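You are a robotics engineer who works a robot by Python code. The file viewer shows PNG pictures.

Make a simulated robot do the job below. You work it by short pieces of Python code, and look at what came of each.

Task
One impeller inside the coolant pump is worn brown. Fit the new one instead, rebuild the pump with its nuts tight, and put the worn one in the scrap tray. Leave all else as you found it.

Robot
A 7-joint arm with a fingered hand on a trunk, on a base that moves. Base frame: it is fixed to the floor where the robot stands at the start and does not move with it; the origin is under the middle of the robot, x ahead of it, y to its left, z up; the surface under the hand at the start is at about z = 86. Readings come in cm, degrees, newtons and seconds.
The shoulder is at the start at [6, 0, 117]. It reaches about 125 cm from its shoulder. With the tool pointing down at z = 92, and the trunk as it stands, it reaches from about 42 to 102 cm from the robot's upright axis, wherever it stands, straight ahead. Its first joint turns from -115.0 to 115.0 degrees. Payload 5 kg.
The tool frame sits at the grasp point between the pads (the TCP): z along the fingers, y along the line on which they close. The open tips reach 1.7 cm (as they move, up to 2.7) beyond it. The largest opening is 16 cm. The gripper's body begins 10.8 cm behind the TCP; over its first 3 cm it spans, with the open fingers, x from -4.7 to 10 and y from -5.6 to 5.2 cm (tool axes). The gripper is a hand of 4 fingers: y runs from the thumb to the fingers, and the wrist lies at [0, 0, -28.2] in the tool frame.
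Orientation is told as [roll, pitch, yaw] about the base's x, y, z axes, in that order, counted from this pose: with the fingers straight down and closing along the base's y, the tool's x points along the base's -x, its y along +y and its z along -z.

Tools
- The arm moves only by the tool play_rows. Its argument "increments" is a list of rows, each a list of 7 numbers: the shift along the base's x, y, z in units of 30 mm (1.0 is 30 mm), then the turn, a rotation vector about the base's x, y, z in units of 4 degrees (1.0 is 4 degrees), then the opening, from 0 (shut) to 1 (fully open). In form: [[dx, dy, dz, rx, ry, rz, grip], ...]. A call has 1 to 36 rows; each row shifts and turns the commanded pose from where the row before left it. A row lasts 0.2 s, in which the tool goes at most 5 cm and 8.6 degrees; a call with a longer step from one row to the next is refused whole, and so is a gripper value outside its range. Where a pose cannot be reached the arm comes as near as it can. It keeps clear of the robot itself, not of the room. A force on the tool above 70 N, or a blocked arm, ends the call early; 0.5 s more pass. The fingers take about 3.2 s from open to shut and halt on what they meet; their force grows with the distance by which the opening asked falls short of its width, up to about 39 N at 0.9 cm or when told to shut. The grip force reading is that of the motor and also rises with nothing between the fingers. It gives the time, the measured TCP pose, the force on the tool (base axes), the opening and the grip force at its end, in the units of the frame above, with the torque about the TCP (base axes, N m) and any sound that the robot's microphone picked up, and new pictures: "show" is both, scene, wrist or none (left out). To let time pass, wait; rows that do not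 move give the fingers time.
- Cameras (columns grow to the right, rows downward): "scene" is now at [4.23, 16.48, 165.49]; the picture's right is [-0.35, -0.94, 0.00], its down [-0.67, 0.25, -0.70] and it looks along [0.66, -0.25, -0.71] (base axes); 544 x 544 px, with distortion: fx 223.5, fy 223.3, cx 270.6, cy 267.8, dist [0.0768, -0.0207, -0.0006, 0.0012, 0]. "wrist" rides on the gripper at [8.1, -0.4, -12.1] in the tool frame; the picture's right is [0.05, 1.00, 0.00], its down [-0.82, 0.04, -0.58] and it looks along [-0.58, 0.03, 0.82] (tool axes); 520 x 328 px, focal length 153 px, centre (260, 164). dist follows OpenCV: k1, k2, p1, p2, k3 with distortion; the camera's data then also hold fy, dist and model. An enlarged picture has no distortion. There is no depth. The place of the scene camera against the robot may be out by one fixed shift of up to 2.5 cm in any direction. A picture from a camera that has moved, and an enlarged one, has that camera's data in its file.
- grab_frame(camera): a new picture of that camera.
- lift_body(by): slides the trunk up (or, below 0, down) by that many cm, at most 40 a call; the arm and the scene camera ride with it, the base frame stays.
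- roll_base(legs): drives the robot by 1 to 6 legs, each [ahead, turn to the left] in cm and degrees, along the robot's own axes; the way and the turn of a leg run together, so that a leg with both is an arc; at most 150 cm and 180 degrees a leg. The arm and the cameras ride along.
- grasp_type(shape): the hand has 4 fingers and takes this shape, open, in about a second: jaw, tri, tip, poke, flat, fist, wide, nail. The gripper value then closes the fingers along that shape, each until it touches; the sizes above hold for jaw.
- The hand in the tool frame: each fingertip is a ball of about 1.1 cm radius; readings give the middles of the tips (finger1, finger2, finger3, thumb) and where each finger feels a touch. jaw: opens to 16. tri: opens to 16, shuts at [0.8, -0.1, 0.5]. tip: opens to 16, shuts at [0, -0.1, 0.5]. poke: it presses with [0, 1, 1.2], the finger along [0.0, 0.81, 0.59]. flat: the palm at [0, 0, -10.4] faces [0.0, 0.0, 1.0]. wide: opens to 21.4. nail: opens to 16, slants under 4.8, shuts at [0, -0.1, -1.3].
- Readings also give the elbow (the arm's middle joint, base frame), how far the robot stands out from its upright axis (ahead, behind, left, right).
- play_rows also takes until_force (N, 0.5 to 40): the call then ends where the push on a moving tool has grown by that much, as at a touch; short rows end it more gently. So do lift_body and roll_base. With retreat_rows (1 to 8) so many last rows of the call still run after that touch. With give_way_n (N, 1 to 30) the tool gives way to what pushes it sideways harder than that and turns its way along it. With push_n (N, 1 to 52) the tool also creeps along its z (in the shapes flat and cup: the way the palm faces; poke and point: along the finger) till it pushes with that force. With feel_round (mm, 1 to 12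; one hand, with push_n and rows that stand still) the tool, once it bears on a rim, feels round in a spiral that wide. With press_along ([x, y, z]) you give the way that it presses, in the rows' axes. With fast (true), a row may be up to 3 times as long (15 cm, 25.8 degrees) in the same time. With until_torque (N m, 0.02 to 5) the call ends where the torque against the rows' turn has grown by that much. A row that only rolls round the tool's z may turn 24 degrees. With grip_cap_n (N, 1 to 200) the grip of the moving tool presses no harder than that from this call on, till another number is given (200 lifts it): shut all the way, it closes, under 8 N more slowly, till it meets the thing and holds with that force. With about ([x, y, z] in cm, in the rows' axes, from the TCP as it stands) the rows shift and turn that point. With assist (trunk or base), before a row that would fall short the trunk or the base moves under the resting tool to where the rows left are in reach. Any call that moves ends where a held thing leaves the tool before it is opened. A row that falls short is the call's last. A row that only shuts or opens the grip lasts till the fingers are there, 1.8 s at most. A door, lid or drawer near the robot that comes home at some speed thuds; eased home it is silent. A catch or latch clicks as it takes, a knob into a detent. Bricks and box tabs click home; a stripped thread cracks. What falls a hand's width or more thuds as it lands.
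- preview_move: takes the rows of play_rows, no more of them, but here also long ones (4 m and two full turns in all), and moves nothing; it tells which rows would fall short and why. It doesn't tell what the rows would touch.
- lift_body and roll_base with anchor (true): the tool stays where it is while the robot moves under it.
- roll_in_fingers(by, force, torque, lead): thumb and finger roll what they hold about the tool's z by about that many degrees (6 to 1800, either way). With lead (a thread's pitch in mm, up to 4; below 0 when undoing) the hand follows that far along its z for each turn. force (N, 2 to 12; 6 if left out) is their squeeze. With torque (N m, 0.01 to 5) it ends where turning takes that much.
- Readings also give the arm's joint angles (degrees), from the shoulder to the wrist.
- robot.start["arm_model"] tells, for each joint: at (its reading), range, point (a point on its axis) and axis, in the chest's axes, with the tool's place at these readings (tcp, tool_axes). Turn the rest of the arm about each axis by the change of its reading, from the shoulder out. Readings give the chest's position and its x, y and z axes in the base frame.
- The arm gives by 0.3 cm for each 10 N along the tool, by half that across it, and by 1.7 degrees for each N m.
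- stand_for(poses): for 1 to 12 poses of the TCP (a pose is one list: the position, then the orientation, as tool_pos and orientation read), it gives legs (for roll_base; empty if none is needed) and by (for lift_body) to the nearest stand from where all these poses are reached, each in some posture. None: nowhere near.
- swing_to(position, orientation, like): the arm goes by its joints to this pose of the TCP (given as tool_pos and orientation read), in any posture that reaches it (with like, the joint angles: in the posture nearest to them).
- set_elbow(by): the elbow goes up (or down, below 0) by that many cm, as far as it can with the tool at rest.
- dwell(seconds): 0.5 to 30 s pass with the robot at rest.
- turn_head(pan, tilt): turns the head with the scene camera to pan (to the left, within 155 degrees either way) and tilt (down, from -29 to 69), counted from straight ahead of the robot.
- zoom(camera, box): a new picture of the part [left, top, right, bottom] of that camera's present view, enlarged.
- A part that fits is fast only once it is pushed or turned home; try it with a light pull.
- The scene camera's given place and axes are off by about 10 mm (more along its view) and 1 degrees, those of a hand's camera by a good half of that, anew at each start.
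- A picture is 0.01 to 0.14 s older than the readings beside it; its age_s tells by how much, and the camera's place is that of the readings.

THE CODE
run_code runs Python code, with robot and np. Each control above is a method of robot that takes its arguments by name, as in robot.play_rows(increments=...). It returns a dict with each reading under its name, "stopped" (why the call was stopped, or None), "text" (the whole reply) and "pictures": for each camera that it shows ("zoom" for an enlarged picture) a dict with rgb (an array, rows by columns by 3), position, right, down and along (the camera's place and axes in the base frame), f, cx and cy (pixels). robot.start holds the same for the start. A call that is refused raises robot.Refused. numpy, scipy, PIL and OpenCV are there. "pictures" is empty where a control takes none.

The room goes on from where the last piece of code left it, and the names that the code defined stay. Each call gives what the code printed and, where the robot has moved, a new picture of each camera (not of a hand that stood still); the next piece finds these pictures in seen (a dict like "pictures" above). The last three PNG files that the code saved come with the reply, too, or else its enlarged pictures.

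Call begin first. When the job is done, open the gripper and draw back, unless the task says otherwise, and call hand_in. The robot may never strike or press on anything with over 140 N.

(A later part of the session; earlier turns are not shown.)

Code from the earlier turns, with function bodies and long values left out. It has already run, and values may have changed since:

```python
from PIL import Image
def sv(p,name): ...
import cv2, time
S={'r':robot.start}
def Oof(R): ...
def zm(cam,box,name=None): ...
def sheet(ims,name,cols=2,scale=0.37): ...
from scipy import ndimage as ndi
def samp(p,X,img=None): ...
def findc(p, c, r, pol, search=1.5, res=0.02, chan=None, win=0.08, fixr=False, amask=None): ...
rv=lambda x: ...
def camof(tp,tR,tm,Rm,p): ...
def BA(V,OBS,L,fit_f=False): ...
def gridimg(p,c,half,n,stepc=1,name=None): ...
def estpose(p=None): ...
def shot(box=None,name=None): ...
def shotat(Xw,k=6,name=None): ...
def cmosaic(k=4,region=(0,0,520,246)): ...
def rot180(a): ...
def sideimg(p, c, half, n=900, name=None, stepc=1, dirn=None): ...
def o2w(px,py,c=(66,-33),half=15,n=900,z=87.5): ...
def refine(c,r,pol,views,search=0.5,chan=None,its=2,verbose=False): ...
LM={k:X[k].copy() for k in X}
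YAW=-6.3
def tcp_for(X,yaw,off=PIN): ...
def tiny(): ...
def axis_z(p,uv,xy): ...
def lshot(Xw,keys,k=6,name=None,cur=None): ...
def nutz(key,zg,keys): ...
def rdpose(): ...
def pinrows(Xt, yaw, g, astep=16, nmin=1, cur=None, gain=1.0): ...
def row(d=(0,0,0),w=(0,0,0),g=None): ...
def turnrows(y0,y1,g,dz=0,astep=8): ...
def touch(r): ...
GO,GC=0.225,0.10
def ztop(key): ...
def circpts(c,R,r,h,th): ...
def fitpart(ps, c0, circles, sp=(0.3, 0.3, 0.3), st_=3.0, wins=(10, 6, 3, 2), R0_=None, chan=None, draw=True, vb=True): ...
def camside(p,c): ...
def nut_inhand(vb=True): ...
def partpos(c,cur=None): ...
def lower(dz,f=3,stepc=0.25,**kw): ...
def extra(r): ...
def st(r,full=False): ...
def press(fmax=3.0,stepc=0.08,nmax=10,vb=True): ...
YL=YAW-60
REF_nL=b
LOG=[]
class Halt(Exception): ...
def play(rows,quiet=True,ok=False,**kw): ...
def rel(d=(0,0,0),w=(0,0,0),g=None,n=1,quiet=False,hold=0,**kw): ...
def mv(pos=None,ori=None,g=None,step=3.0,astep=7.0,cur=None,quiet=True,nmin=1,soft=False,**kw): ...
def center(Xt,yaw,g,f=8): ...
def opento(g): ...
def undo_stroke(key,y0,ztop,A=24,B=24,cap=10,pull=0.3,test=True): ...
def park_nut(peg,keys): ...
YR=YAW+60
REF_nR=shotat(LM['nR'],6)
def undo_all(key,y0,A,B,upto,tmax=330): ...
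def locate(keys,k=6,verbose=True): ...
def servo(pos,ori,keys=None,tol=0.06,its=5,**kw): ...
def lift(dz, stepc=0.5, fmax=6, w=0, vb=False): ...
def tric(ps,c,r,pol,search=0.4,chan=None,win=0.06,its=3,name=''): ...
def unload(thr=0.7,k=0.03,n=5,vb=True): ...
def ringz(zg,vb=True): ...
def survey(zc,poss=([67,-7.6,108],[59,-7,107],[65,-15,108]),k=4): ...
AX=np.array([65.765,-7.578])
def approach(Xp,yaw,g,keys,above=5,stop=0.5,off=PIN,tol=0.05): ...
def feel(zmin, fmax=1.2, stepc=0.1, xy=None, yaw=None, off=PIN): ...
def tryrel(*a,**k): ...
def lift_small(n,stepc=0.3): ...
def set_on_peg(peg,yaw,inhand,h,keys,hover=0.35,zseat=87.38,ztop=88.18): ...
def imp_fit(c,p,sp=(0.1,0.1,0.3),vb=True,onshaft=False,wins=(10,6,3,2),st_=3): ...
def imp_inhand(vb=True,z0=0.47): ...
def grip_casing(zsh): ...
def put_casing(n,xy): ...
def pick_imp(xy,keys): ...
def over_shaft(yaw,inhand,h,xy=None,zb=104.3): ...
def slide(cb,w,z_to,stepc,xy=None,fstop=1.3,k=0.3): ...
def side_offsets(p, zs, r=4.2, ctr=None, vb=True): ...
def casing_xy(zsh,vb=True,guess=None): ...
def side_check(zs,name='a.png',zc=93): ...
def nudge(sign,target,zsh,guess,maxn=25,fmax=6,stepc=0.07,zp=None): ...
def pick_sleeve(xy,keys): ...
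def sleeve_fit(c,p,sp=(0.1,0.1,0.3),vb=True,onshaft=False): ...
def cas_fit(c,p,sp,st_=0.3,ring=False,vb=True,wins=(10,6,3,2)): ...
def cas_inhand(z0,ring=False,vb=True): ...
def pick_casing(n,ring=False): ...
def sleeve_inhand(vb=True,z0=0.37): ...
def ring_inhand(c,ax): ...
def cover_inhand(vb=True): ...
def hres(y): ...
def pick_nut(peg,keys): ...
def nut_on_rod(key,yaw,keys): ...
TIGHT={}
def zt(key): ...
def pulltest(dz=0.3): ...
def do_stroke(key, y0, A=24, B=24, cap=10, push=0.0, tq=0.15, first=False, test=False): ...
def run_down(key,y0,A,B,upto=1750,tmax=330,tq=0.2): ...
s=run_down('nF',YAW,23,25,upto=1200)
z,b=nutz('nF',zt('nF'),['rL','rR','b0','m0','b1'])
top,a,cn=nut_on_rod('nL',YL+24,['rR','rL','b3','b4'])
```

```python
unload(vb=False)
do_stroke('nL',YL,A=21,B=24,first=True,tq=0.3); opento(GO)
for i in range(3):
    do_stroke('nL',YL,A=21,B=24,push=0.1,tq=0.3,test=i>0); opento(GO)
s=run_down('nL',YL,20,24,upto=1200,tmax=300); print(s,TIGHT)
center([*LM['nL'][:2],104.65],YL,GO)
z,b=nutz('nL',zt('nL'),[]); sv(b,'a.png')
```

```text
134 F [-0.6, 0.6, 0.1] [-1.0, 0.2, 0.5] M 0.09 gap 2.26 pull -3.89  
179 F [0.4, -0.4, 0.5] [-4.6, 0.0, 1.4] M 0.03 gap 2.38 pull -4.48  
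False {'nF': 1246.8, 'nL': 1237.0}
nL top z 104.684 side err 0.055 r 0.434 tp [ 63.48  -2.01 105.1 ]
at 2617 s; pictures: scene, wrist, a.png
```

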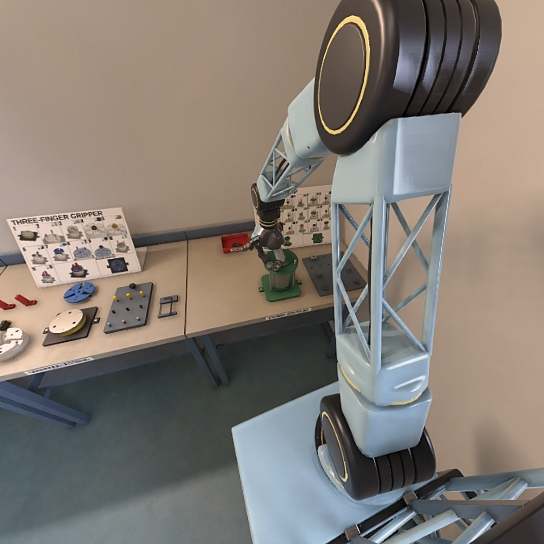

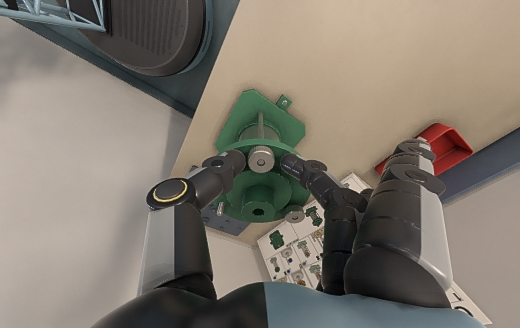

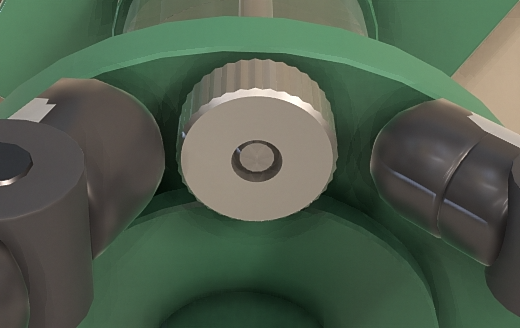

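```python
rel((0,0,7),n=8,quiet=True,until_force=4)
pick_nut('s0',['m2','m1','m0','b1','b0'])
top,a,cn=nut_on_rod('nR',YR+24,['bolt','b0','b3','m0'])
Image.fromarray(a).save('a.png')
```

```text
nut at [ 76.32 -29.94] 0.433 0.0
servo 2 err [0.06 0.04 0.13] [-0.03 -0.11  0.28] F [0.5, 0.5, 0.0]
servo 3 err [-0.01  0.01  0.08] [ 0.04 -0.1   0.16] F [-0.1, -0.3, 0.0]
pinch at [ 76.33 -29.96  88.09] [-0.1, -0.17, -0.09] []
pos [76.41, -29.84, 88.4] ori [0.0, 0.1, -21.5] F [0.02, 0.01, 0.2] M [0.0, 0.0, 0.02] gap 2.28 gf 10.1 
['touch: [-, [0.11, 1.32, 0.54], -, [-0.14, -1.39, 0.45]]'] [[3.01, 10.62, -0.01], [-0.02, 2.17, 0.59], [-3.0, 10.01, 0.28], [0.01, -2.46, 0.4]]
[(88.86, [0.0, 0.03, -0.81], 2.28), (89.23, [0.04, 0.03, -0.44], 2.28), (89.49, [-0.01, 0.07, -0.66], 2.28)]
['touch: [-, [0.09, 1.29, 0.59], -, [-0.04, -1.37, 0.38]]']
nut top in tool [-0.07 -0.02  0.18] tilt [0.8 0.9] 0.24
servo 5 err [-0.01 -0.04 -0.02] [ 0.33 -0.08  0.32] F [0.0, -0.3, -1.1]
[(104.03, [-0.5, 0.4, -0.3]), (103.91, [-1.0, 0.1, -0.4]), (103.78, [-0.1, -0.1, -0.7]), (103.64, [0.0, 0.3, -0.3]), (103.59, [0.2, 0.7, -0.6]), (103.44, [0.2, 0.4, -0.4]), (103.26, [0.0, 1.9, -2.3]), (103.33, [0.1, 1.2, 1.3])]
touch at [ 62.18 -12.39 103.33] ['touch: [-, [0.13, 1.39, 0.65], -, [-0.14, -1.33, 0.44]]']
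loc [ 62.162 -12.466 105.289] [ 0.    0.38 77.39] corr [ 0.05  0.   -0.02] ['bolt', 'b0', 'b3'] res 0.5
nut top in tool [-0.08 -0.02  0.15] tilt [ 1.  -0.1] 0.23
nut top [ 62.2  -12.39 105.14] rod [ 62.217 -12.42 ]
at 2676 s; pictures: scene, wrist, a.png
```

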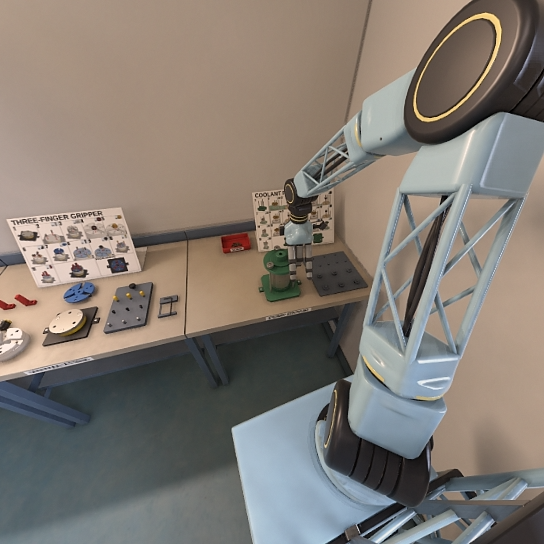

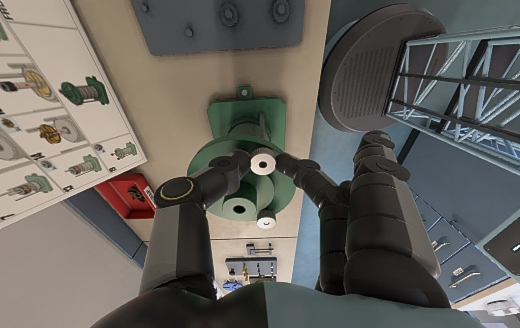

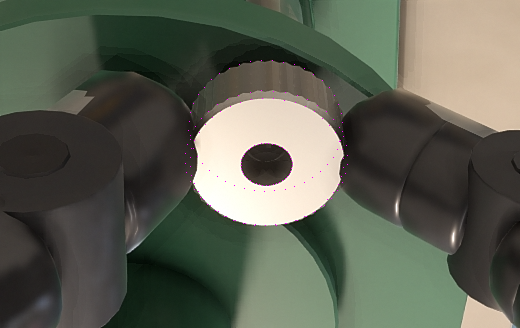

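```python
unload(vb=False)
do_stroke('nR',YR,A=21,B=24,first=True,tq=0.3); opento(GO)
for i in range(3):
    do_stroke('nR',YR,A=21,B=24,push=0.1,tq=0.3,test=i>0); opento(GO)
s=run_down('nR',YR,20,24,upto=1200,tmax=300); print(s,TIGHT)
center([*LM['nR'][:2],104.65],YR,GO)
z,b=nutz('nR',zt('nR'),['bolt','b0','b3']); sheet([REF_nR['rgb'],b['rgb']],'a.png',2,1)
```

```text
135 F [0.4, -0.7, 0.8] [-1.5, -3.3, 0.8] M 0.02 gap 2.35 pull -3.89  
180 F [0.4, 0.7, 0.9] [-1.0, -1.5, -0.4] M 0.02 gap 2.42 pull -4.3  
False {'nF': 1246.8, 'nL': 1237.0, 'nR': 1236.8000000000002}
nR top z 104.762 side err 0.002 r 0.434 tp [ 62.06 -12.26 104.97]
at 2902 s; pictures: scene, wrist, a.png
```

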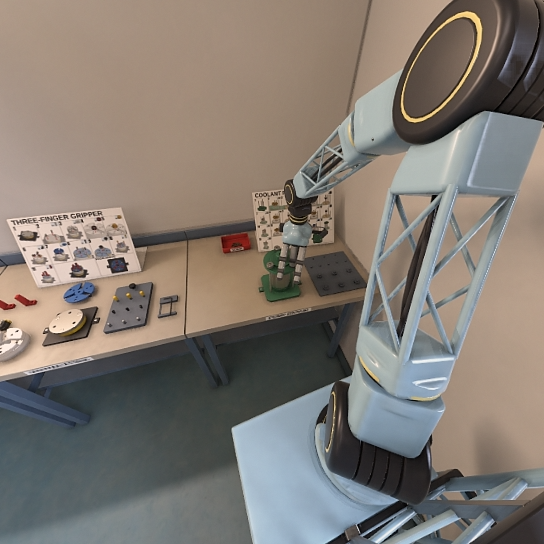

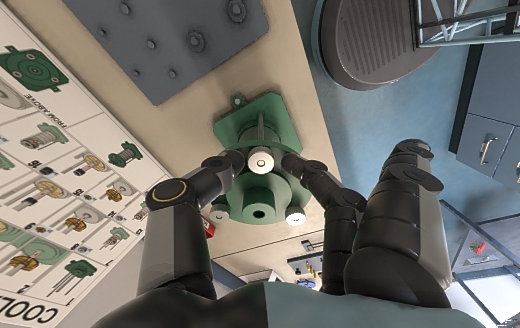

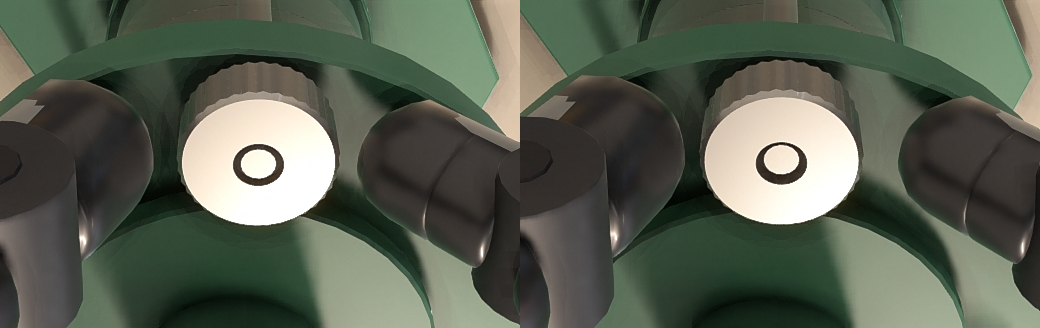

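```python
def fine_stroke(key,y0,A=20,B=24,cap=14,tq=0.15,da=4):
    Xt=[*LM['r'+key[1]][:2],104.47]
    center(Xt,y0+B,GO); r=center(Xt,y0+B,GO); t0=touch(r)
    r=play([row(g=GC)]*2,grip_cap_n=cap)
    if r['finger_gap']<2.0: print(r['text']); raise Halt('gap')
    y=y0+B; out=[]; hit=False
    while y>y0-A+0.1:
        r=play(turnrows(y,y-da,GC,-0.125*da/360),until_force=12); y-=da; TIGHT[key]+=da
        m=r['moment'][2]; out.append(m)
        if m>tq: hit=True; break
    print(round(TIGHT[key]),out,r['wrist_force'],'yaw',r['orientation'][2],t0 or '',touch(r) if hit else '')
    return hit,y
for i in range(9):
    hit,y=fine_stroke('nR',YR)
    if hit: break
    opento(GO)
b=shotat(LM['nR'],6,'a.png')
```

```text
1281 [0.0, -0.02, 0.08, 0.05, 0.01, 0.04, 0.02, 0.02, 0.04, 0.04, 0.02] [2.2, -1.6, 0.0] yaw 34.2  
1325 [0.06, 0.01, 0.02, -0.01, 0.02, 0.04, 0.02, 0.02, 0.05, 0.02, 0.04] [-1.8, -1.0, -1.2] yaw 33.9  
1369 [0.03, 0.02, 0.04, 0.0, -0.01, 0.03, 0.0, 0.06, 0.06, 0.02, 0.07] [-0.6, -1.7, -0.3] yaw 33.6  
1413 [0.02, -0.02, 0.03, 0.08, 0.05, 0.05, 0.03, -0.02, 0.06, 0.01, 0.05] [-0.5, -0.5, -0.1] yaw 34.0  
1457 [0.02, 0.03, -0.01, 0.03, 0.0, 0.02, 0.03, 0.04, 0.04, 0.05, -0.03] [-0.9, -1.5, 1.4] yaw 33.9  
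1501 [0.04, 0.03, 0.03, 0.01, 0.07, 0.02, 0.05, 0.01, 0.02, 0.02, 0.01] [-0.3, -3.4, -0.4] yaw 34.0  
1545 [0.07, 0.02, 0.04, 0.0, 0.04, 0.06, 0.04, 0.06, 0.05, 0.01, 0.02] [-0.3, -0.2, -0.1] yaw 33.5  
1589 [0.09, 0.04, 0.05, 0.05, 0.1, 0.08, 0.05, 0.07, 0.08, 0.11, 0.06] [-1.9, -2.7, 0.2] yaw 33.7  
1633 [0.05, 0.1, 0.09, 0.11, 0.06, 0.09, 0.1, 0.11, 0.09, 0.09, 0.13] [-0.5, -1.4, 0.4] yaw 33.8
at 3018 s; pictures: scene, wrist, a.png
```

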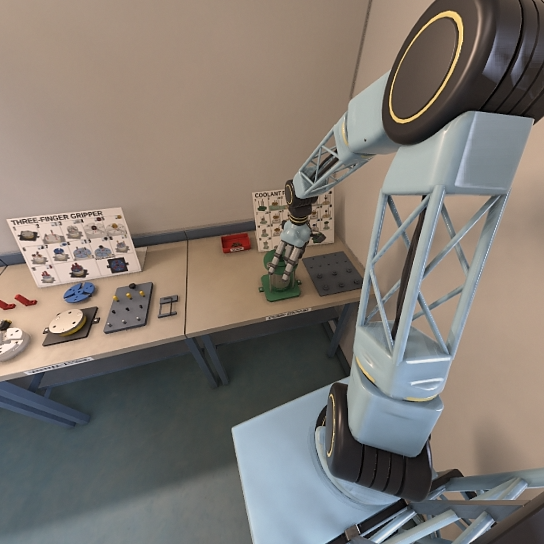

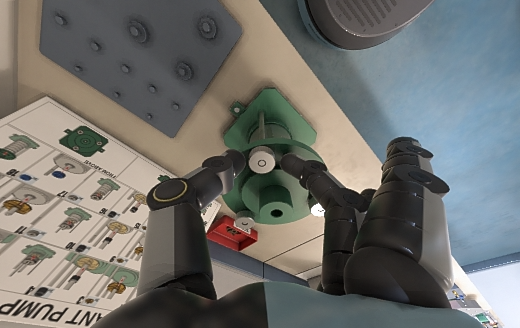

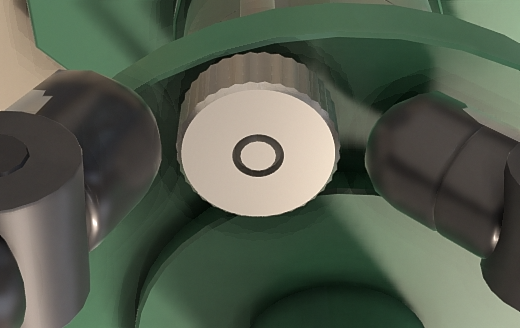

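```python
def knurl(p,key,N=None):
    c=np.array([*LM['r'+key[1]][:2],104.68]); f=findc(p,c,0.43,1,search=0.4); c=f['X']; a=camside(p,c)
    th=np.radians(a+np.arange(-50,50.01,0.25)); zs=np.arange(-1.0,-0.25,0.03)
    X=np.stack([c[0]+1.38*np.cos(th)[None,:]+0*zs[:,None],c[1]+1.38*np.sin(th)[None,:]+0*zs[:,None],c[2]+zs[:,None]+0*th[None,:]],-1)
    im=samp(p,X); s=im.astype(float).mean((0,2)); s=(s-ndi.gaussian_filter1d(s,24))*np.hanning(len(s))
    sp={n:(s*np.exp(-1j*n*th)).sum() for n in range(16,64)}
    if N is None: N=max(sp,key=lambda n:abs(sp[n]))
    return N,-np.degrees(np.angle(sp[N]))/N,abs(sp[N]),cv2.resize(im,(400,40))
def depth(p,key):
    # how far the rod's end lies under the nut's top, from their circles' shift
    c=np.array([*LM['r'+key[1]][:2],104.68]); f=findc(p,c,0.43,1,search=0.4); g=findc(p,f['X'],0.297,-1,search=0.15,win=0.04)
    d=p['position']-f['X']; h=d[:2]/np.linalg.norm(d[:2]); return float((g['X']-f['X'])[:2]@h*d[2]/np.linalg.norm(d[:2]))
print('rod end under nut top: at start',round(depth(REF_nR,'nR'),3),round(depth(REF_nL,'nL'),3),'now',round(depth(b,'nR'),3))
N,ph,am,im=knurl(b,'nR'); print(N,ph,am)
def watched(key,y0,B,n,cap,da=3,tq=0.3,N=None):
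    Xt=[*LM['r'+key[1]][:2],104.47]
    center(Xt,y0+B,GO); center(Xt,y0+B,GO)
    r=play([row(g=GC)]*3,grip_cap_n=cap); y=y0+B; ims=[]; per=360/N
    p=shotat(LM[key],6); _,p0,am,im=knurl(p,key,N); ims.append(im); tot=0; ys=Oof(p['tR'])[2]
    for i in range(n):
        r=play(turnrows(y,y-da,GC,0),until_force=12); y-=da; ms=[r['moment'][2]]
        r=play([row(g=GC)]); ms.append(r['moment'][2]); extra(r)
        p=shotat(LM[key],6); _,p1,am,im=knurl(p,key,N); ims.append(im); d=(p1-p0+per/2+1.5)%per-per/2-1.5; p0=p1; tot+=d
        print('hand',round(Oof(p['tR'])[2]-ys,1),'nut',round(tot,1),'M',ms,'amp',round(am))
        if np.mean(ms)>tq: break
    return ims
ims=watched('nR',YR,20,6,14,N=N)
Image.fromarray(np.vstack(ims)).save('a.png')
```

```text
rod end under nut top: at start 0.033 0.067 now -0.005
30 1.6526478131681719 440.0206152661035
hand -2.3 nut 0.1 M [0.07, 0.03] amp 201
hand -5.5 nut -1.0 M [0.1, 0.15] amp 162
hand -8.5 nut -3.3 M [0.11, 0.1] amp 283
hand -11.1 nut -5.5 M [0.13, 0.11] amp 197
hand -14.5 nut -8.1 M [0.13, 0.14] amp 244
hand -17.3 nut -10.7 M [0.18, 0.11] amp 234
at 3028 s; pictures: scene, wrist, a.png
```

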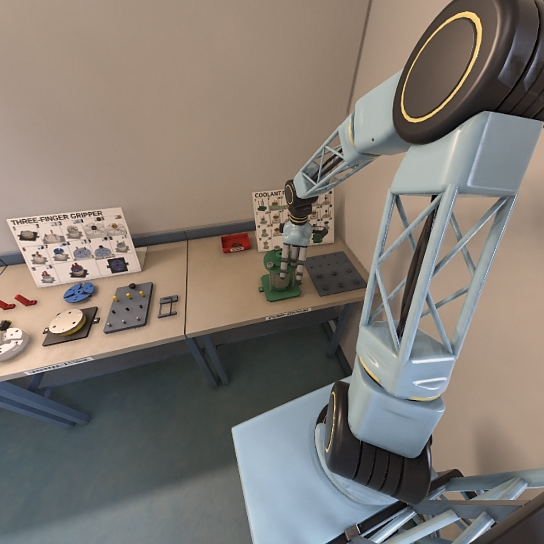

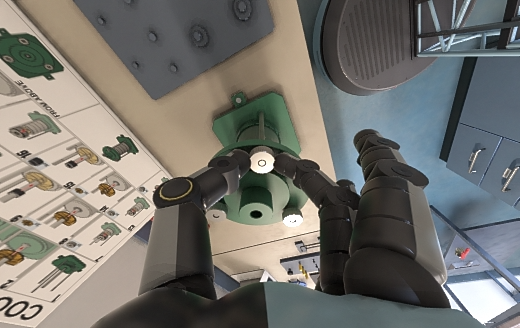

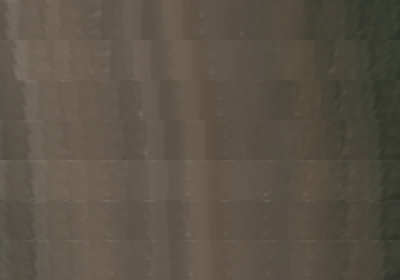

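```python
def goto_nut(key,y0):
    opento(0.25); rel((0,0,5),n=6,quiet=True,until_force=5)
    mv(tcp_for([*LM['r'+key[1]][:2],109.5],y0),[0,0,y0],step=2,astep=6)
    T=tcp_for([*LM['r'+key[1]][:2],104.55],y0)
    servo(T+[0,0,2.0],[0,0,y0],tol=0.1)
    mv(T,[0,0,y0],step=0.5,until_force=4); opento(GO)
def seat(key,y0,A,B,lvl,nmax=10):
    for i in range(nmax):
        Xt=[*LM['r'+key[1]][:2],104.47]
        center(Xt,y0+B,GO); r=center(Xt,y0+B,GO)
        r=play([row(g=GC)]*2,grip_cap_n=14)
        if r['finger_gap']<2.0: print(r['text']); raise Halt('gap')
        y=y0+B; out=[]; done=False
        while y>y0-A+0.1:
            r=play(turnrows(y,y-4,GC,-0.0014),until_force=12); y-=4; TIGHT[key]+=4; out.append(r['moment'][2]); extra(r)
            if (len(out)>=5 and np.mean(out[-4:])>lvl) or out[-1]>lvl+0.12: done=True; break
        opento(GO); p=shotat(LM[key],6)
        print(key,round(TIGHT[key]),'M mean',round(np.mean(out[1:]),3),'last',out[-4:],'rod end depth',round(depth(p,key),3))
        if done: return p
    return p
goto_nut('nL',YL); a=seat('nL',YL,20,24,0.10)
goto_nut('nF',YAW); b=seat('nF',YAW,20,24,0.10)
sheet([a['rgb'],b['rgb']],'a.png',2,1)
```

```text
servo 1 err [ 0.01  0.03 -0.02] [-0.21  0.13 -0.18] F [0.6, 0.0, 0.7]
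nL 1281 M mean 0.023 last [0.03, 0.02, 0.01, 0.05] rod end depth 0.104
clock: 3056.9
tool_pos: [63.28, -1.9, 104.89]
orientation: [0.0, 0.3, -42.1]
wrist_force: [-1.8, 1.3, -0.5]
mean force: [-0.09, 0.7, 0.4]
moment: [0.07, -0.02, 0.15]
finger_gap: 2.84
grip_force: 10.3
shape: tip
fingertips: [[3.02, 10.92, -0.3], [-0.06, 2.63, 0.62], [-2.96, 10.96, -0.3], [0.04, -2.45, 0.34]]
touch: [-, [-0.65, 2.45, 1.81], -, [-0.24, -1.65, 0.53]]
joint angles: [14.1, 21.2, 14.1, 114.0, -6.8, 45.9, -43.7]
elbow: [27.52, -4.44, 162.17]
joints allow a turn about the tool's z of: [280.0, -180.0]
trunk travel left (down, up): [-52.6, 46.4]
robot x, y, heading: [-0.01, 0.26, 0.5]
stands out: [74.6, 31.0, 35.0, 35.0]
chest position: [0.08, 0.01, 117.19]
chest axes: [[1.0, 0.0054, 0.0], [-0.0054, 1.0, -0.0001], [0.0, 0.0001, 1.0]]
head pan, tilt: [-20.6, 45.4]
stops so far: 2, the hardest at 76 N
stopped in row 1: the held thing left the tool; the commanded pose is now the measured one
Traceback (most recent call last):
  File "code120", line 22, in <module>
    goto_nut('nL',YL); a=seat('nL',YL,20,24,0.10)
                         ~~~~^^^^^^^^^^^^^^^^^^^^
  File "code120", line 12, in seat
    r=play([row(g=GC)]*2,grip_cap_n=14)
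  File "code35", line 10, in play
    print(r['text']); raise Halt(r['stopped'])
                      ^^^^^^^^^^^^^^^^^^^^^^^^
Halt: stopped in row 1: the held thing left the tool; the commanded pose is now the measured one
at 3057 s; pictures: scene, wrist, 5764_zoom.png
```

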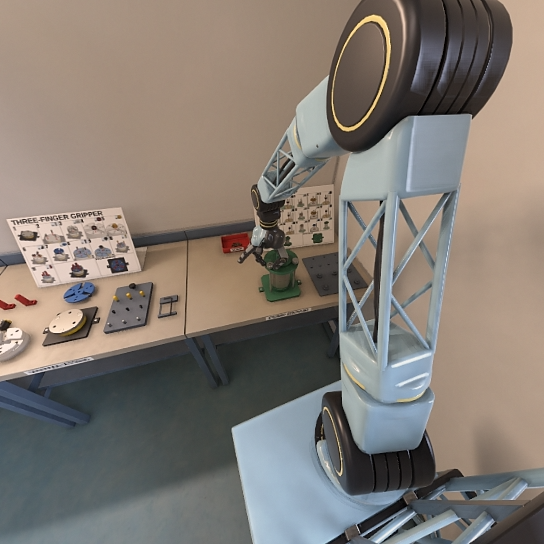

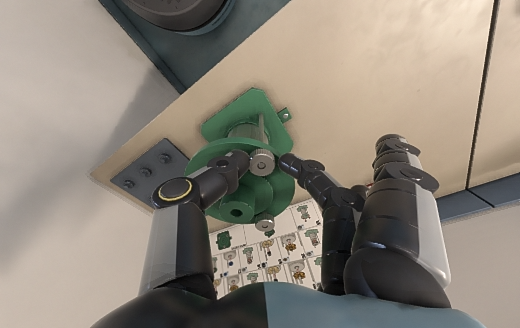

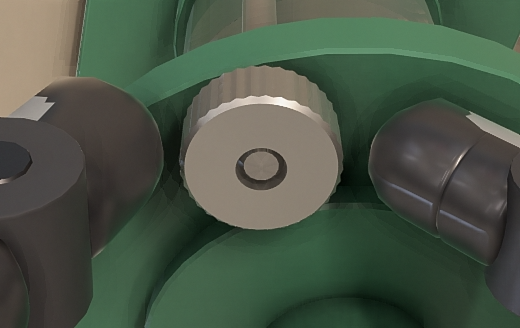

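```python
opento(GO); rel((0,0,0.25),quiet=True)
def seat(key,y0,A,B,lvl,nmax=12,zp=104.58,cap=14):
    for i in range(nmax):
        Xt=[*LM['r'+key[1]][:2],zp]
        center(Xt,y0+B,GO); r=center(Xt,y0+B,GO)
        if touch(r) or r['tool_pos'][2]<zp+0.38: rel((0,0,0.1),quiet=True)
        r=play([row(g=GC)]*2,grip_cap_n=cap)
        if r['finger_gap']<2.0: print(r['text']); raise Halt('gap')
        y=y0+B; out=[]; done=False
        while y>y0-A+0.1:
            r=play(turnrows(y,y-4,GC,-0.0014),until_force=12); y-=4; TIGHT[key]+=4; out.append(r['moment'][2]); extra(r)
            if (len(out)>=5 and np.mean(out[-4:])>lvl) or out[-1]>lvl+0.12: done=True; break
        opento(GO); p=shotat(LM[key],6)
        print(key,round(TIGHT[key]),'M mean',round(np.mean(out[1:]),3),'last',out[-4:],'rod end depth',round(depth(p,key),3))
        if done: return p
    return p
a=seat('nL',YL,18,18,0.10); sv(a,'a.png')
```

```text
nL 1317 M mean 0.029 last [0.05, 0.01, 0.03, 0.06] rod end depth 0.093
nL 1353 M mean 0.036 last [0.01, 0.08, 0.02, 0.04] rod end depth 0.082
nL 1389 M mean 0.027 last [0.04, 0.05, 0.02, 0.0] rod end depth 0.07
nL 1425 M mean 0.039 last [0.05, 0.06, 0.03, 0.04] rod end depth 0.062
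nL 1461 M mean 0.038 last [0.05, 0.05, 0.01, 0.03] rod end depth 0.053
nL 1497 M mean 0.058 last [0.06, 0.05, 0.09, 0.04] rod end depth 0.043
nL 1533 M mean 0.081 last [0.11, 0.04, 0.15, 0.09] rod end depth 0.036
nL 1565 M mean 0.097 last [0.07, 0.08, 0.11, 0.17] rod end depth 0.029
at 3150 s; pictures: scene, wrist, a.png
```

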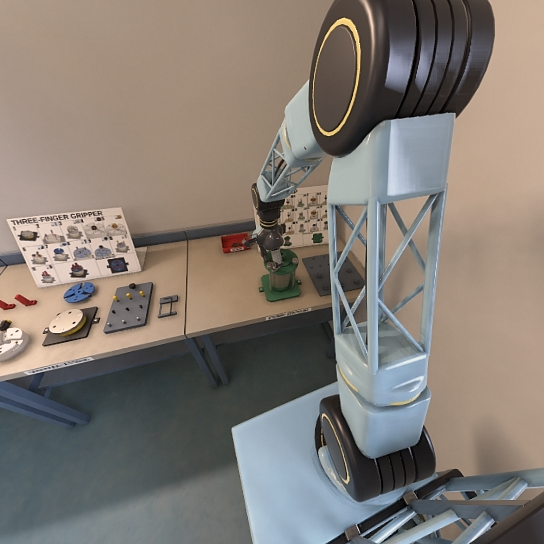

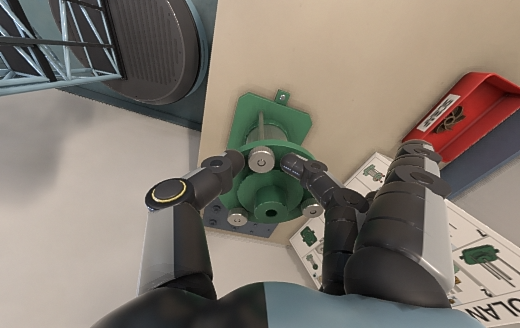

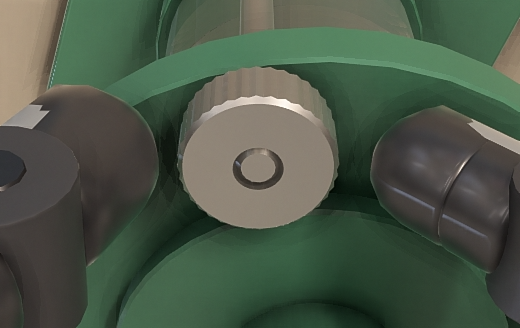

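```python
goto_nut('nF',YAW); b=seat('nF',YAW,18,18,0.10); sv(b,'a.png')
```

```text
servo 3 err [-0.08  0.04  0.05] [ 0.21 -0.22  0.13] F [-0.3, -0.1, 0.5]
nF 1283 M mean 0.034 last [0.01, 0.06, 0.03, 0.05] rod end depth 0.104
nF 1319 M mean 0.026 last [0.02, -0.02, 0.06, 0.03] rod end depth 0.091
nF 1355 M mean 0.021 last [0.02, -0.02, 0.05, 0.04] rod end depth 0.08
nF 1391 M mean 0.034 last [0.04, 0.04, 0.03, 0.06] rod end depth 0.071
nF 1427 M mean 0.021 last [0.02, 0.03, 0.04, 0.02] rod end depth 0.059
nF 1463 M mean 0.028 last [0.03, 0.04, 0.0, 0.03] rod end depth 0.05
nF 1499 M mean 0.042 last [0.01, 0.07, 0.03, 0.04] rod end depth 0.041
nF 1535 M mean 0.055 last [0.07, 0.09, 0.07, 0.06] rod end depth 0.036
nF 1571 M mean 0.088 last [0.1, 0.08, 0.1, 0.12] rod end depth 0.03
nF 1595 M mean 0.11 last [0.11, 0.11, 0.09, 0.15] rod end depth 0.027
at 3275 s; pictures: scene, wrist, a.png
```

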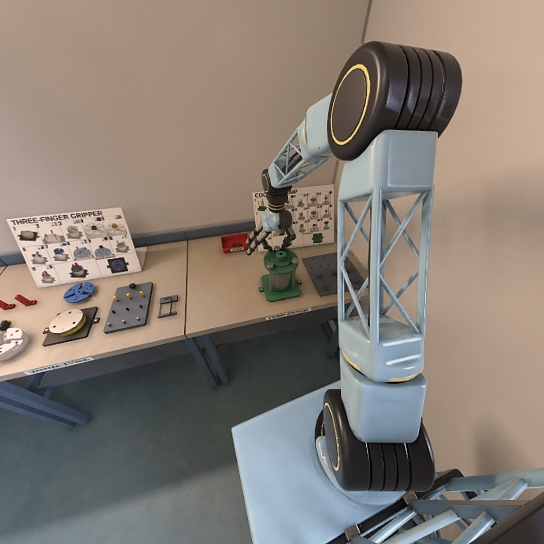

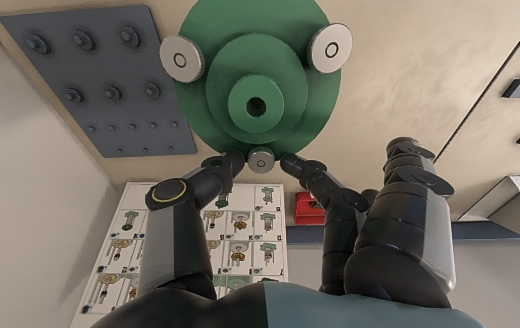

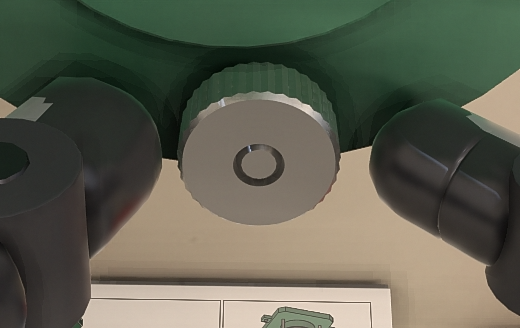

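```python
def final(key,y0,lvl=0.25,cap=24,A=18,B=18,nmax=4,da=4,zp=104.55):
    for k in range(nmax):
        Xt=[*LM['r'+key[1]][:2],zp]
        center(Xt,y0+B,GO); r=center(Xt,y0+B,GO)
        if touch(r) or r['tool_pos'][2]<zp+0.38: rel((0,0,0.1),quiet=True)
        r=play([row(g=GC)]*3,grip_cap_n=cap)
        if r['finger_gap']<2.0: print(r['text']); raise Halt('gap')
        y=y0+B; p=shotat(LM[key],6); _,p0,am,im=knurl(p,key,30); tot=0; ys=Oof(p['tR'])[2]; out=[]; done=False; M=[]
        while y>y0-A+0.1:
            r=play(turnrows(y,y-da,GC,0),until_force=14); y-=da; ms=[r['moment'][2]]; extra(r)
            for j in range(2): r=play([row(g=GC)]); ms.append(r['moment'][2]); extra(r)
            p=shotat(LM[key],6); _,p1,am,im=knurl(p,key,30); d=(p1-p0+8)%12-8; p0=p1; tot+=d; M.append(np.mean(ms))
            out.append((round(float(Oof(p['tR'])[2]-ys)),round(float(tot),1),round(float(M[-1]),2)))
            if M[-1]>lvl: done=True; break
        opento(GO); p=shotat(LM[key],6); print(key,'(hand, nut, torque)',out,'depth',round(depth(p,key),3))
        if done: break
    return p
b=final('nF',YAW,lvl=0.24,nmax=3); sv(b,'a.png')
```

```text
nF (hand, nut, torque) [(-4, -1.6, 0.12), (-8, -5.7, 0.19), (-12, -11.0, 0.16), (-16, -13.7, 0.14), (-20, -17.7, 0.16), (-24, -20.2, 0.16), (-28, -23.7, 0.18), (-32, -28.5, 0.16), (-36, -33.1, 0.2)] depth 0.019
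nF (hand, nut, torque) [(-4, -3.0, 0.2), (-7, -5.0, 0.21), (-12, -10.4, 0.21), (-16, -13.6, 0.2), (-19, -17.4, 0.21), (-23, -19.9, 0.22), (-28, -22.7, 0.23), (-31, -26.0, 0.23), (-36, -26.0, 0.14)] depth 0.011
nF (hand, nut, torque) [(-4, 0.3, 0.14), (-8, 0.0, 0.17), (-12, 3.0, 0.08), (-16, 2.7, 0.08), (-20, 3.5, 0.12), (-23, 3.9, 0.21), (-28, 2.1, 0.25)] depth 0.01
at 3326 s; pictures: scene, wrist, a.png
```

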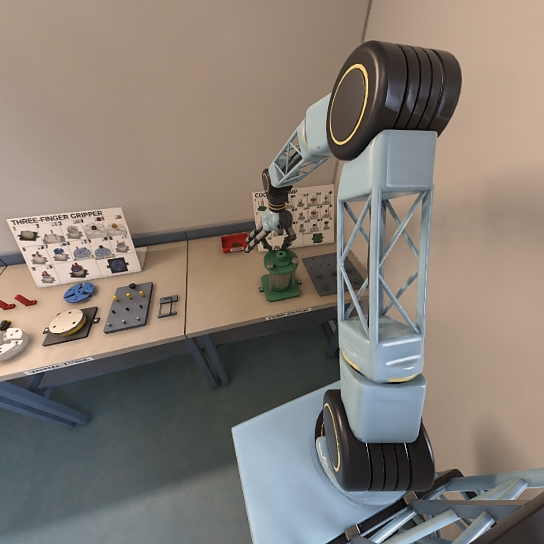

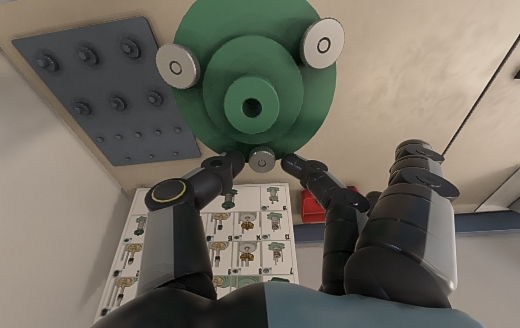

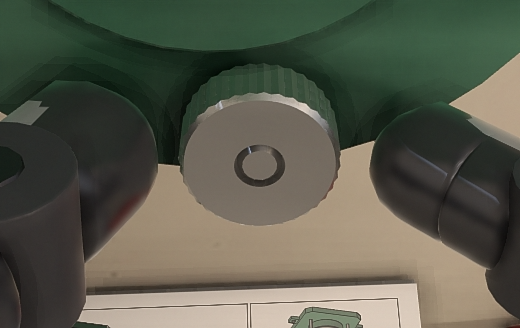

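```python
goto_nut('nL',YL); a=final('nL',YL,lvl=0.215,nmax=3)
opento(0.25); rel((0,0,6),n=6,quiet=True,until_force=5); mv([63,-7,111.5],[0,0,YAW])
goto_nut('nR',YR); b=final('nR',YR,lvl=0.215,nmax=3)
sheet([a['rgb'],b['rgb']],'a.png',2,1)
```

```text
servo 1 err [-0.02 -0.07  0.03] [-0.1   0.15 -0.22] F [0.7, 0.4, 1.4]
nL (hand, nut, torque) [(-4, -0.5, 0.09), (-8, -4.2, 0.11), (-11, -9.0, 0.11), (-15, -12.3, 0.12), (-19, -15.7, 0.13), (-24, -19.5, 0.14), (-28, -23.8, 0.14), (-32, -27.8, 0.14), (-36, -31.1, 0.15)] depth 0.024
nL (hand, nut, torque) [(-4, -0.5, 0.12), (-8, -3.3, 0.14), (-12, -6.8, 0.17), (-16, -10.7, 0.19), (-20, -12.4, 0.21), (-24, -12.3, 0.28)] depth 0.02
servo 1 err [-0.08 -0.05 -0.02] [ 0.01 -0.18 -0.  ] F [-0.1, -0.3, -0.3]
nR (hand, nut, torque) [(-4, 1.0, 0.04), (-8, 1.4, 0.07), (-12, 1.3, 0.13), (-16, 1.2, 0.19), (-20, 1.6, 0.24)] depth 0.005
at 3392 s; pictures: scene, wrist, a.png
```

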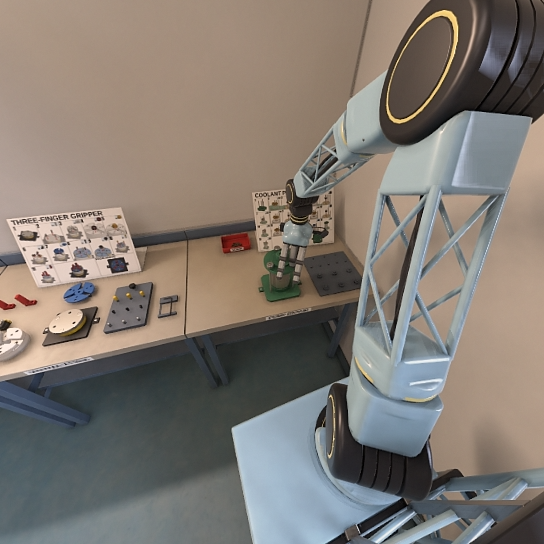

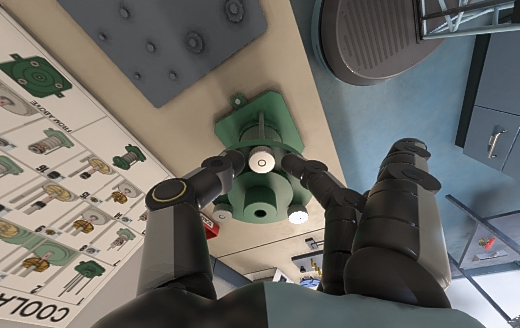

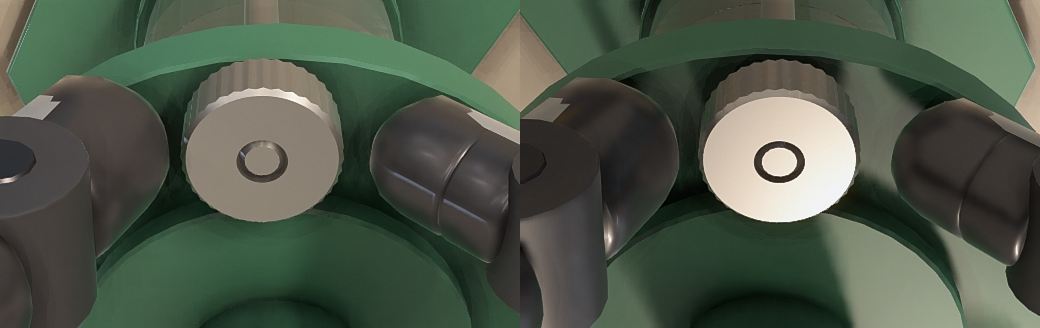

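```python
opento(0.25); rel((0,0,7),n=7,quiet=True,until_force=5); mv([65,-9,113],[0,0,YAW],g=0.8)
KR=['b0','b4','b3','b1','m0','m2','s0']
TOPV=survey(104,poss=([67,-7.6,113],[62,-3,114],[66,-15,113]),k=2.6)
for k in('nF','nL','nR'): tric(TOPV,LM[k],0.43,1,search=0.2,name=k+' (was z 104.70)')
tric(TOPV,[*AX,103.62],4.29,0,search=0.2,name='step (was 103.62)')
tric(TOPV,[*AX,102.92],7.17,0,search=0.15,chan=[1,-1,0],win=0.12,name='rim (was 102.92)')
mv([60,-7,114],[0,0,YAW],g=0.8); mv([50.5,-6.1,112],[0,-8,YAW]); mv([50.5,-6.1,101.5],[0,-14,YAW],until_force=5)
p=lshot([*AX,97],KR+['b2','m1'],k=3)
side_offsets(p,[99.9,98.0,95.6,93.2,90.8])
a=sideimg(p,[*AX,96.5],11,700)
mv([50.5,-6.1,114],[0,-8,YAW]); mv([66,-8,120],[0,0,YAW])
b=shot([120,0,420,230])
sheet([a,b['rgb']],'a.png',2,1)
print([l for L_ in LOG for l in L_[2]['text'].split('\n') if 'sound' in l or 'crack' in l or 'thud' in l or 'click' in l])
```

```text
nF (was z 104.70) [ 71.698  -8.235 104.699] r [np.float64(0.43), np.float64(0.428), np.float64(0.429)] rms [np.float64(0.005), np.float64(0.005), np.float64(0.005)] [0.01, 0.0, 0.01]
nL (was z 104.70) [ 63.327  -2.095 104.703] r [np.float64(0.432), np.float64(0.427), np.float64(0.42)] rms [np.float64(0.005), np.float64(0.005), np.float64(0.005)] [0.0, 0.01, 0.01]
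nR (was z 104.70) [ 62.196 -12.416 104.682] r [np.float64(0.433), np.float64(0.432), np.float64(0.432)] rms [np.float64(0.004), np.float64(0.005), np.float64(0.005)] [0.01, 0.02, 0.01]
step (was 103.62) [ 65.776  -7.65  103.597] r [np.float64(4.289), np.float64(4.294), np.float64(4.285)] rms [np.float64(0.013), np.float64(0.01), np.float64(0.01)] [0.01, 0.02, 0.02]
rim (was 102.92) [ 65.764  -7.65  102.912] r [np.float64(7.172), np.float64(7.151), np.float64(7.16)] rms [np.float64(0.011), np.float64(0.015), np.float64(0.01)] [0.0, 0.0, 0.0]
left dir [0.08 1.  ]
   99.9 -0.01 0.44 0.5 0.2
   98.0 -0.02 -0.0 7.8 13.8
   95.6 0.02 0.06 8.7 15.3
   93.2 -0.05 0.05 4.0 5.3
   90.8 0.03 0.01 6.8 3.9
[]
at 3412 s; pictures: scene, wrist, a.png
```

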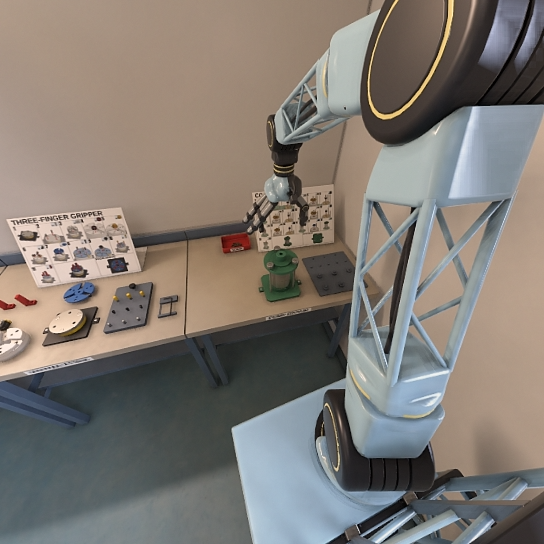

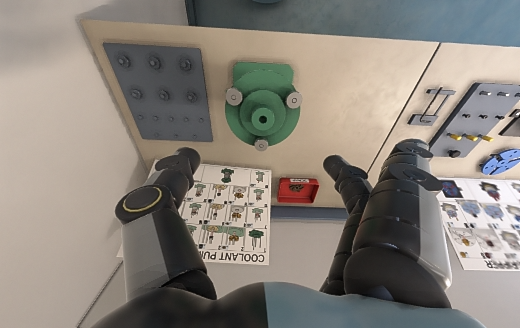

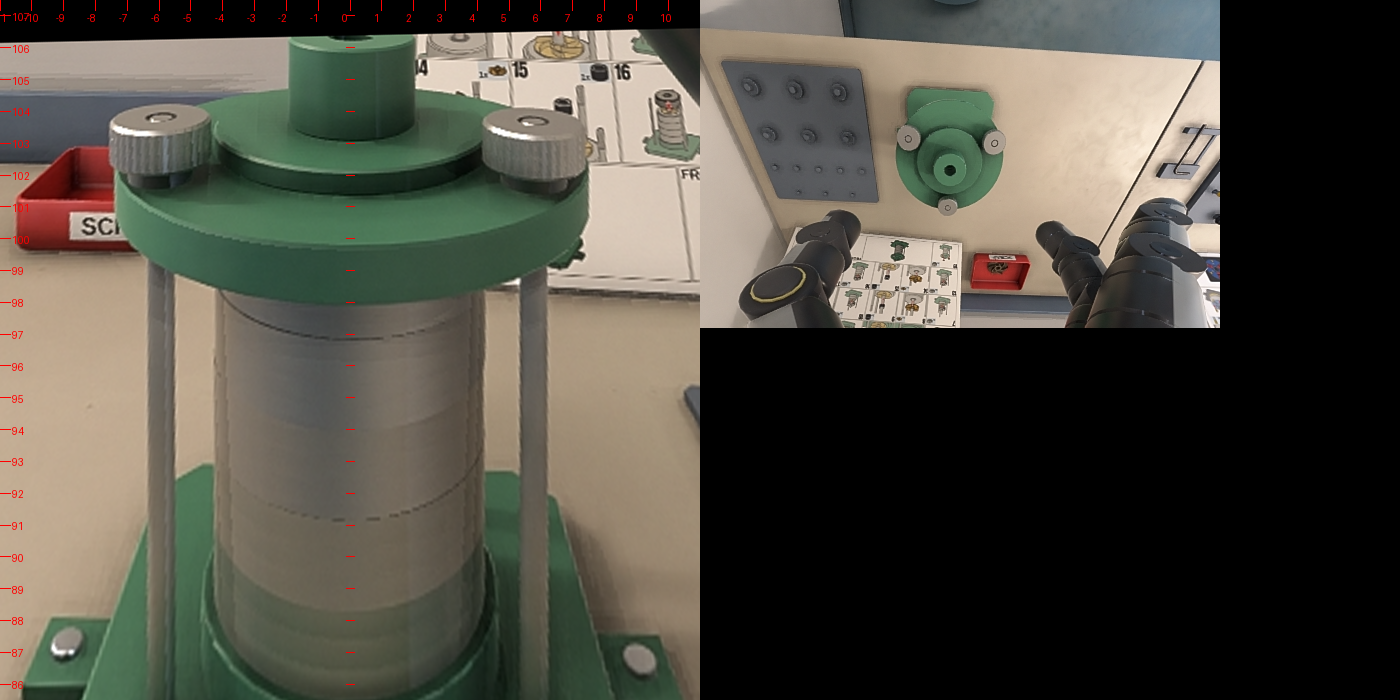

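```python
opento(1.0); mv([58,-22,124],[0,0,YAW])
r=robot.dwell(seconds=3); st(r)
zm('scene',[210,180,370,340],'a.png')
```

```text
pos [58.25, -22.05, 123.97] ori [-0.2, -0.2, -6.4] F [0.1, 0.18, 0.02] M [-0.01, 0.03, 0.01] gap 15.98 gf 0.0
at 3417 s; pictures: scene, wrist, a.png
```

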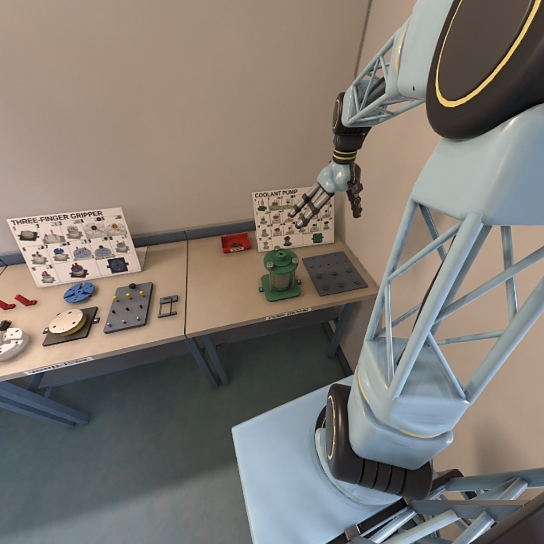

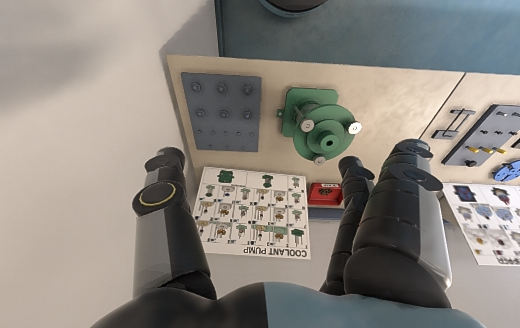

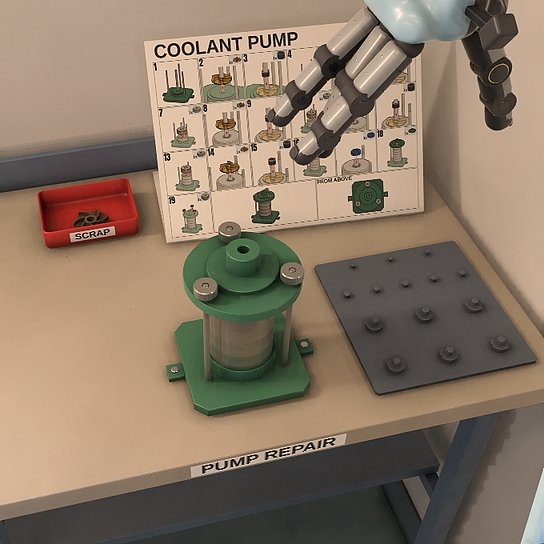

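Request:
hand_in()

```text
Handed in.
```

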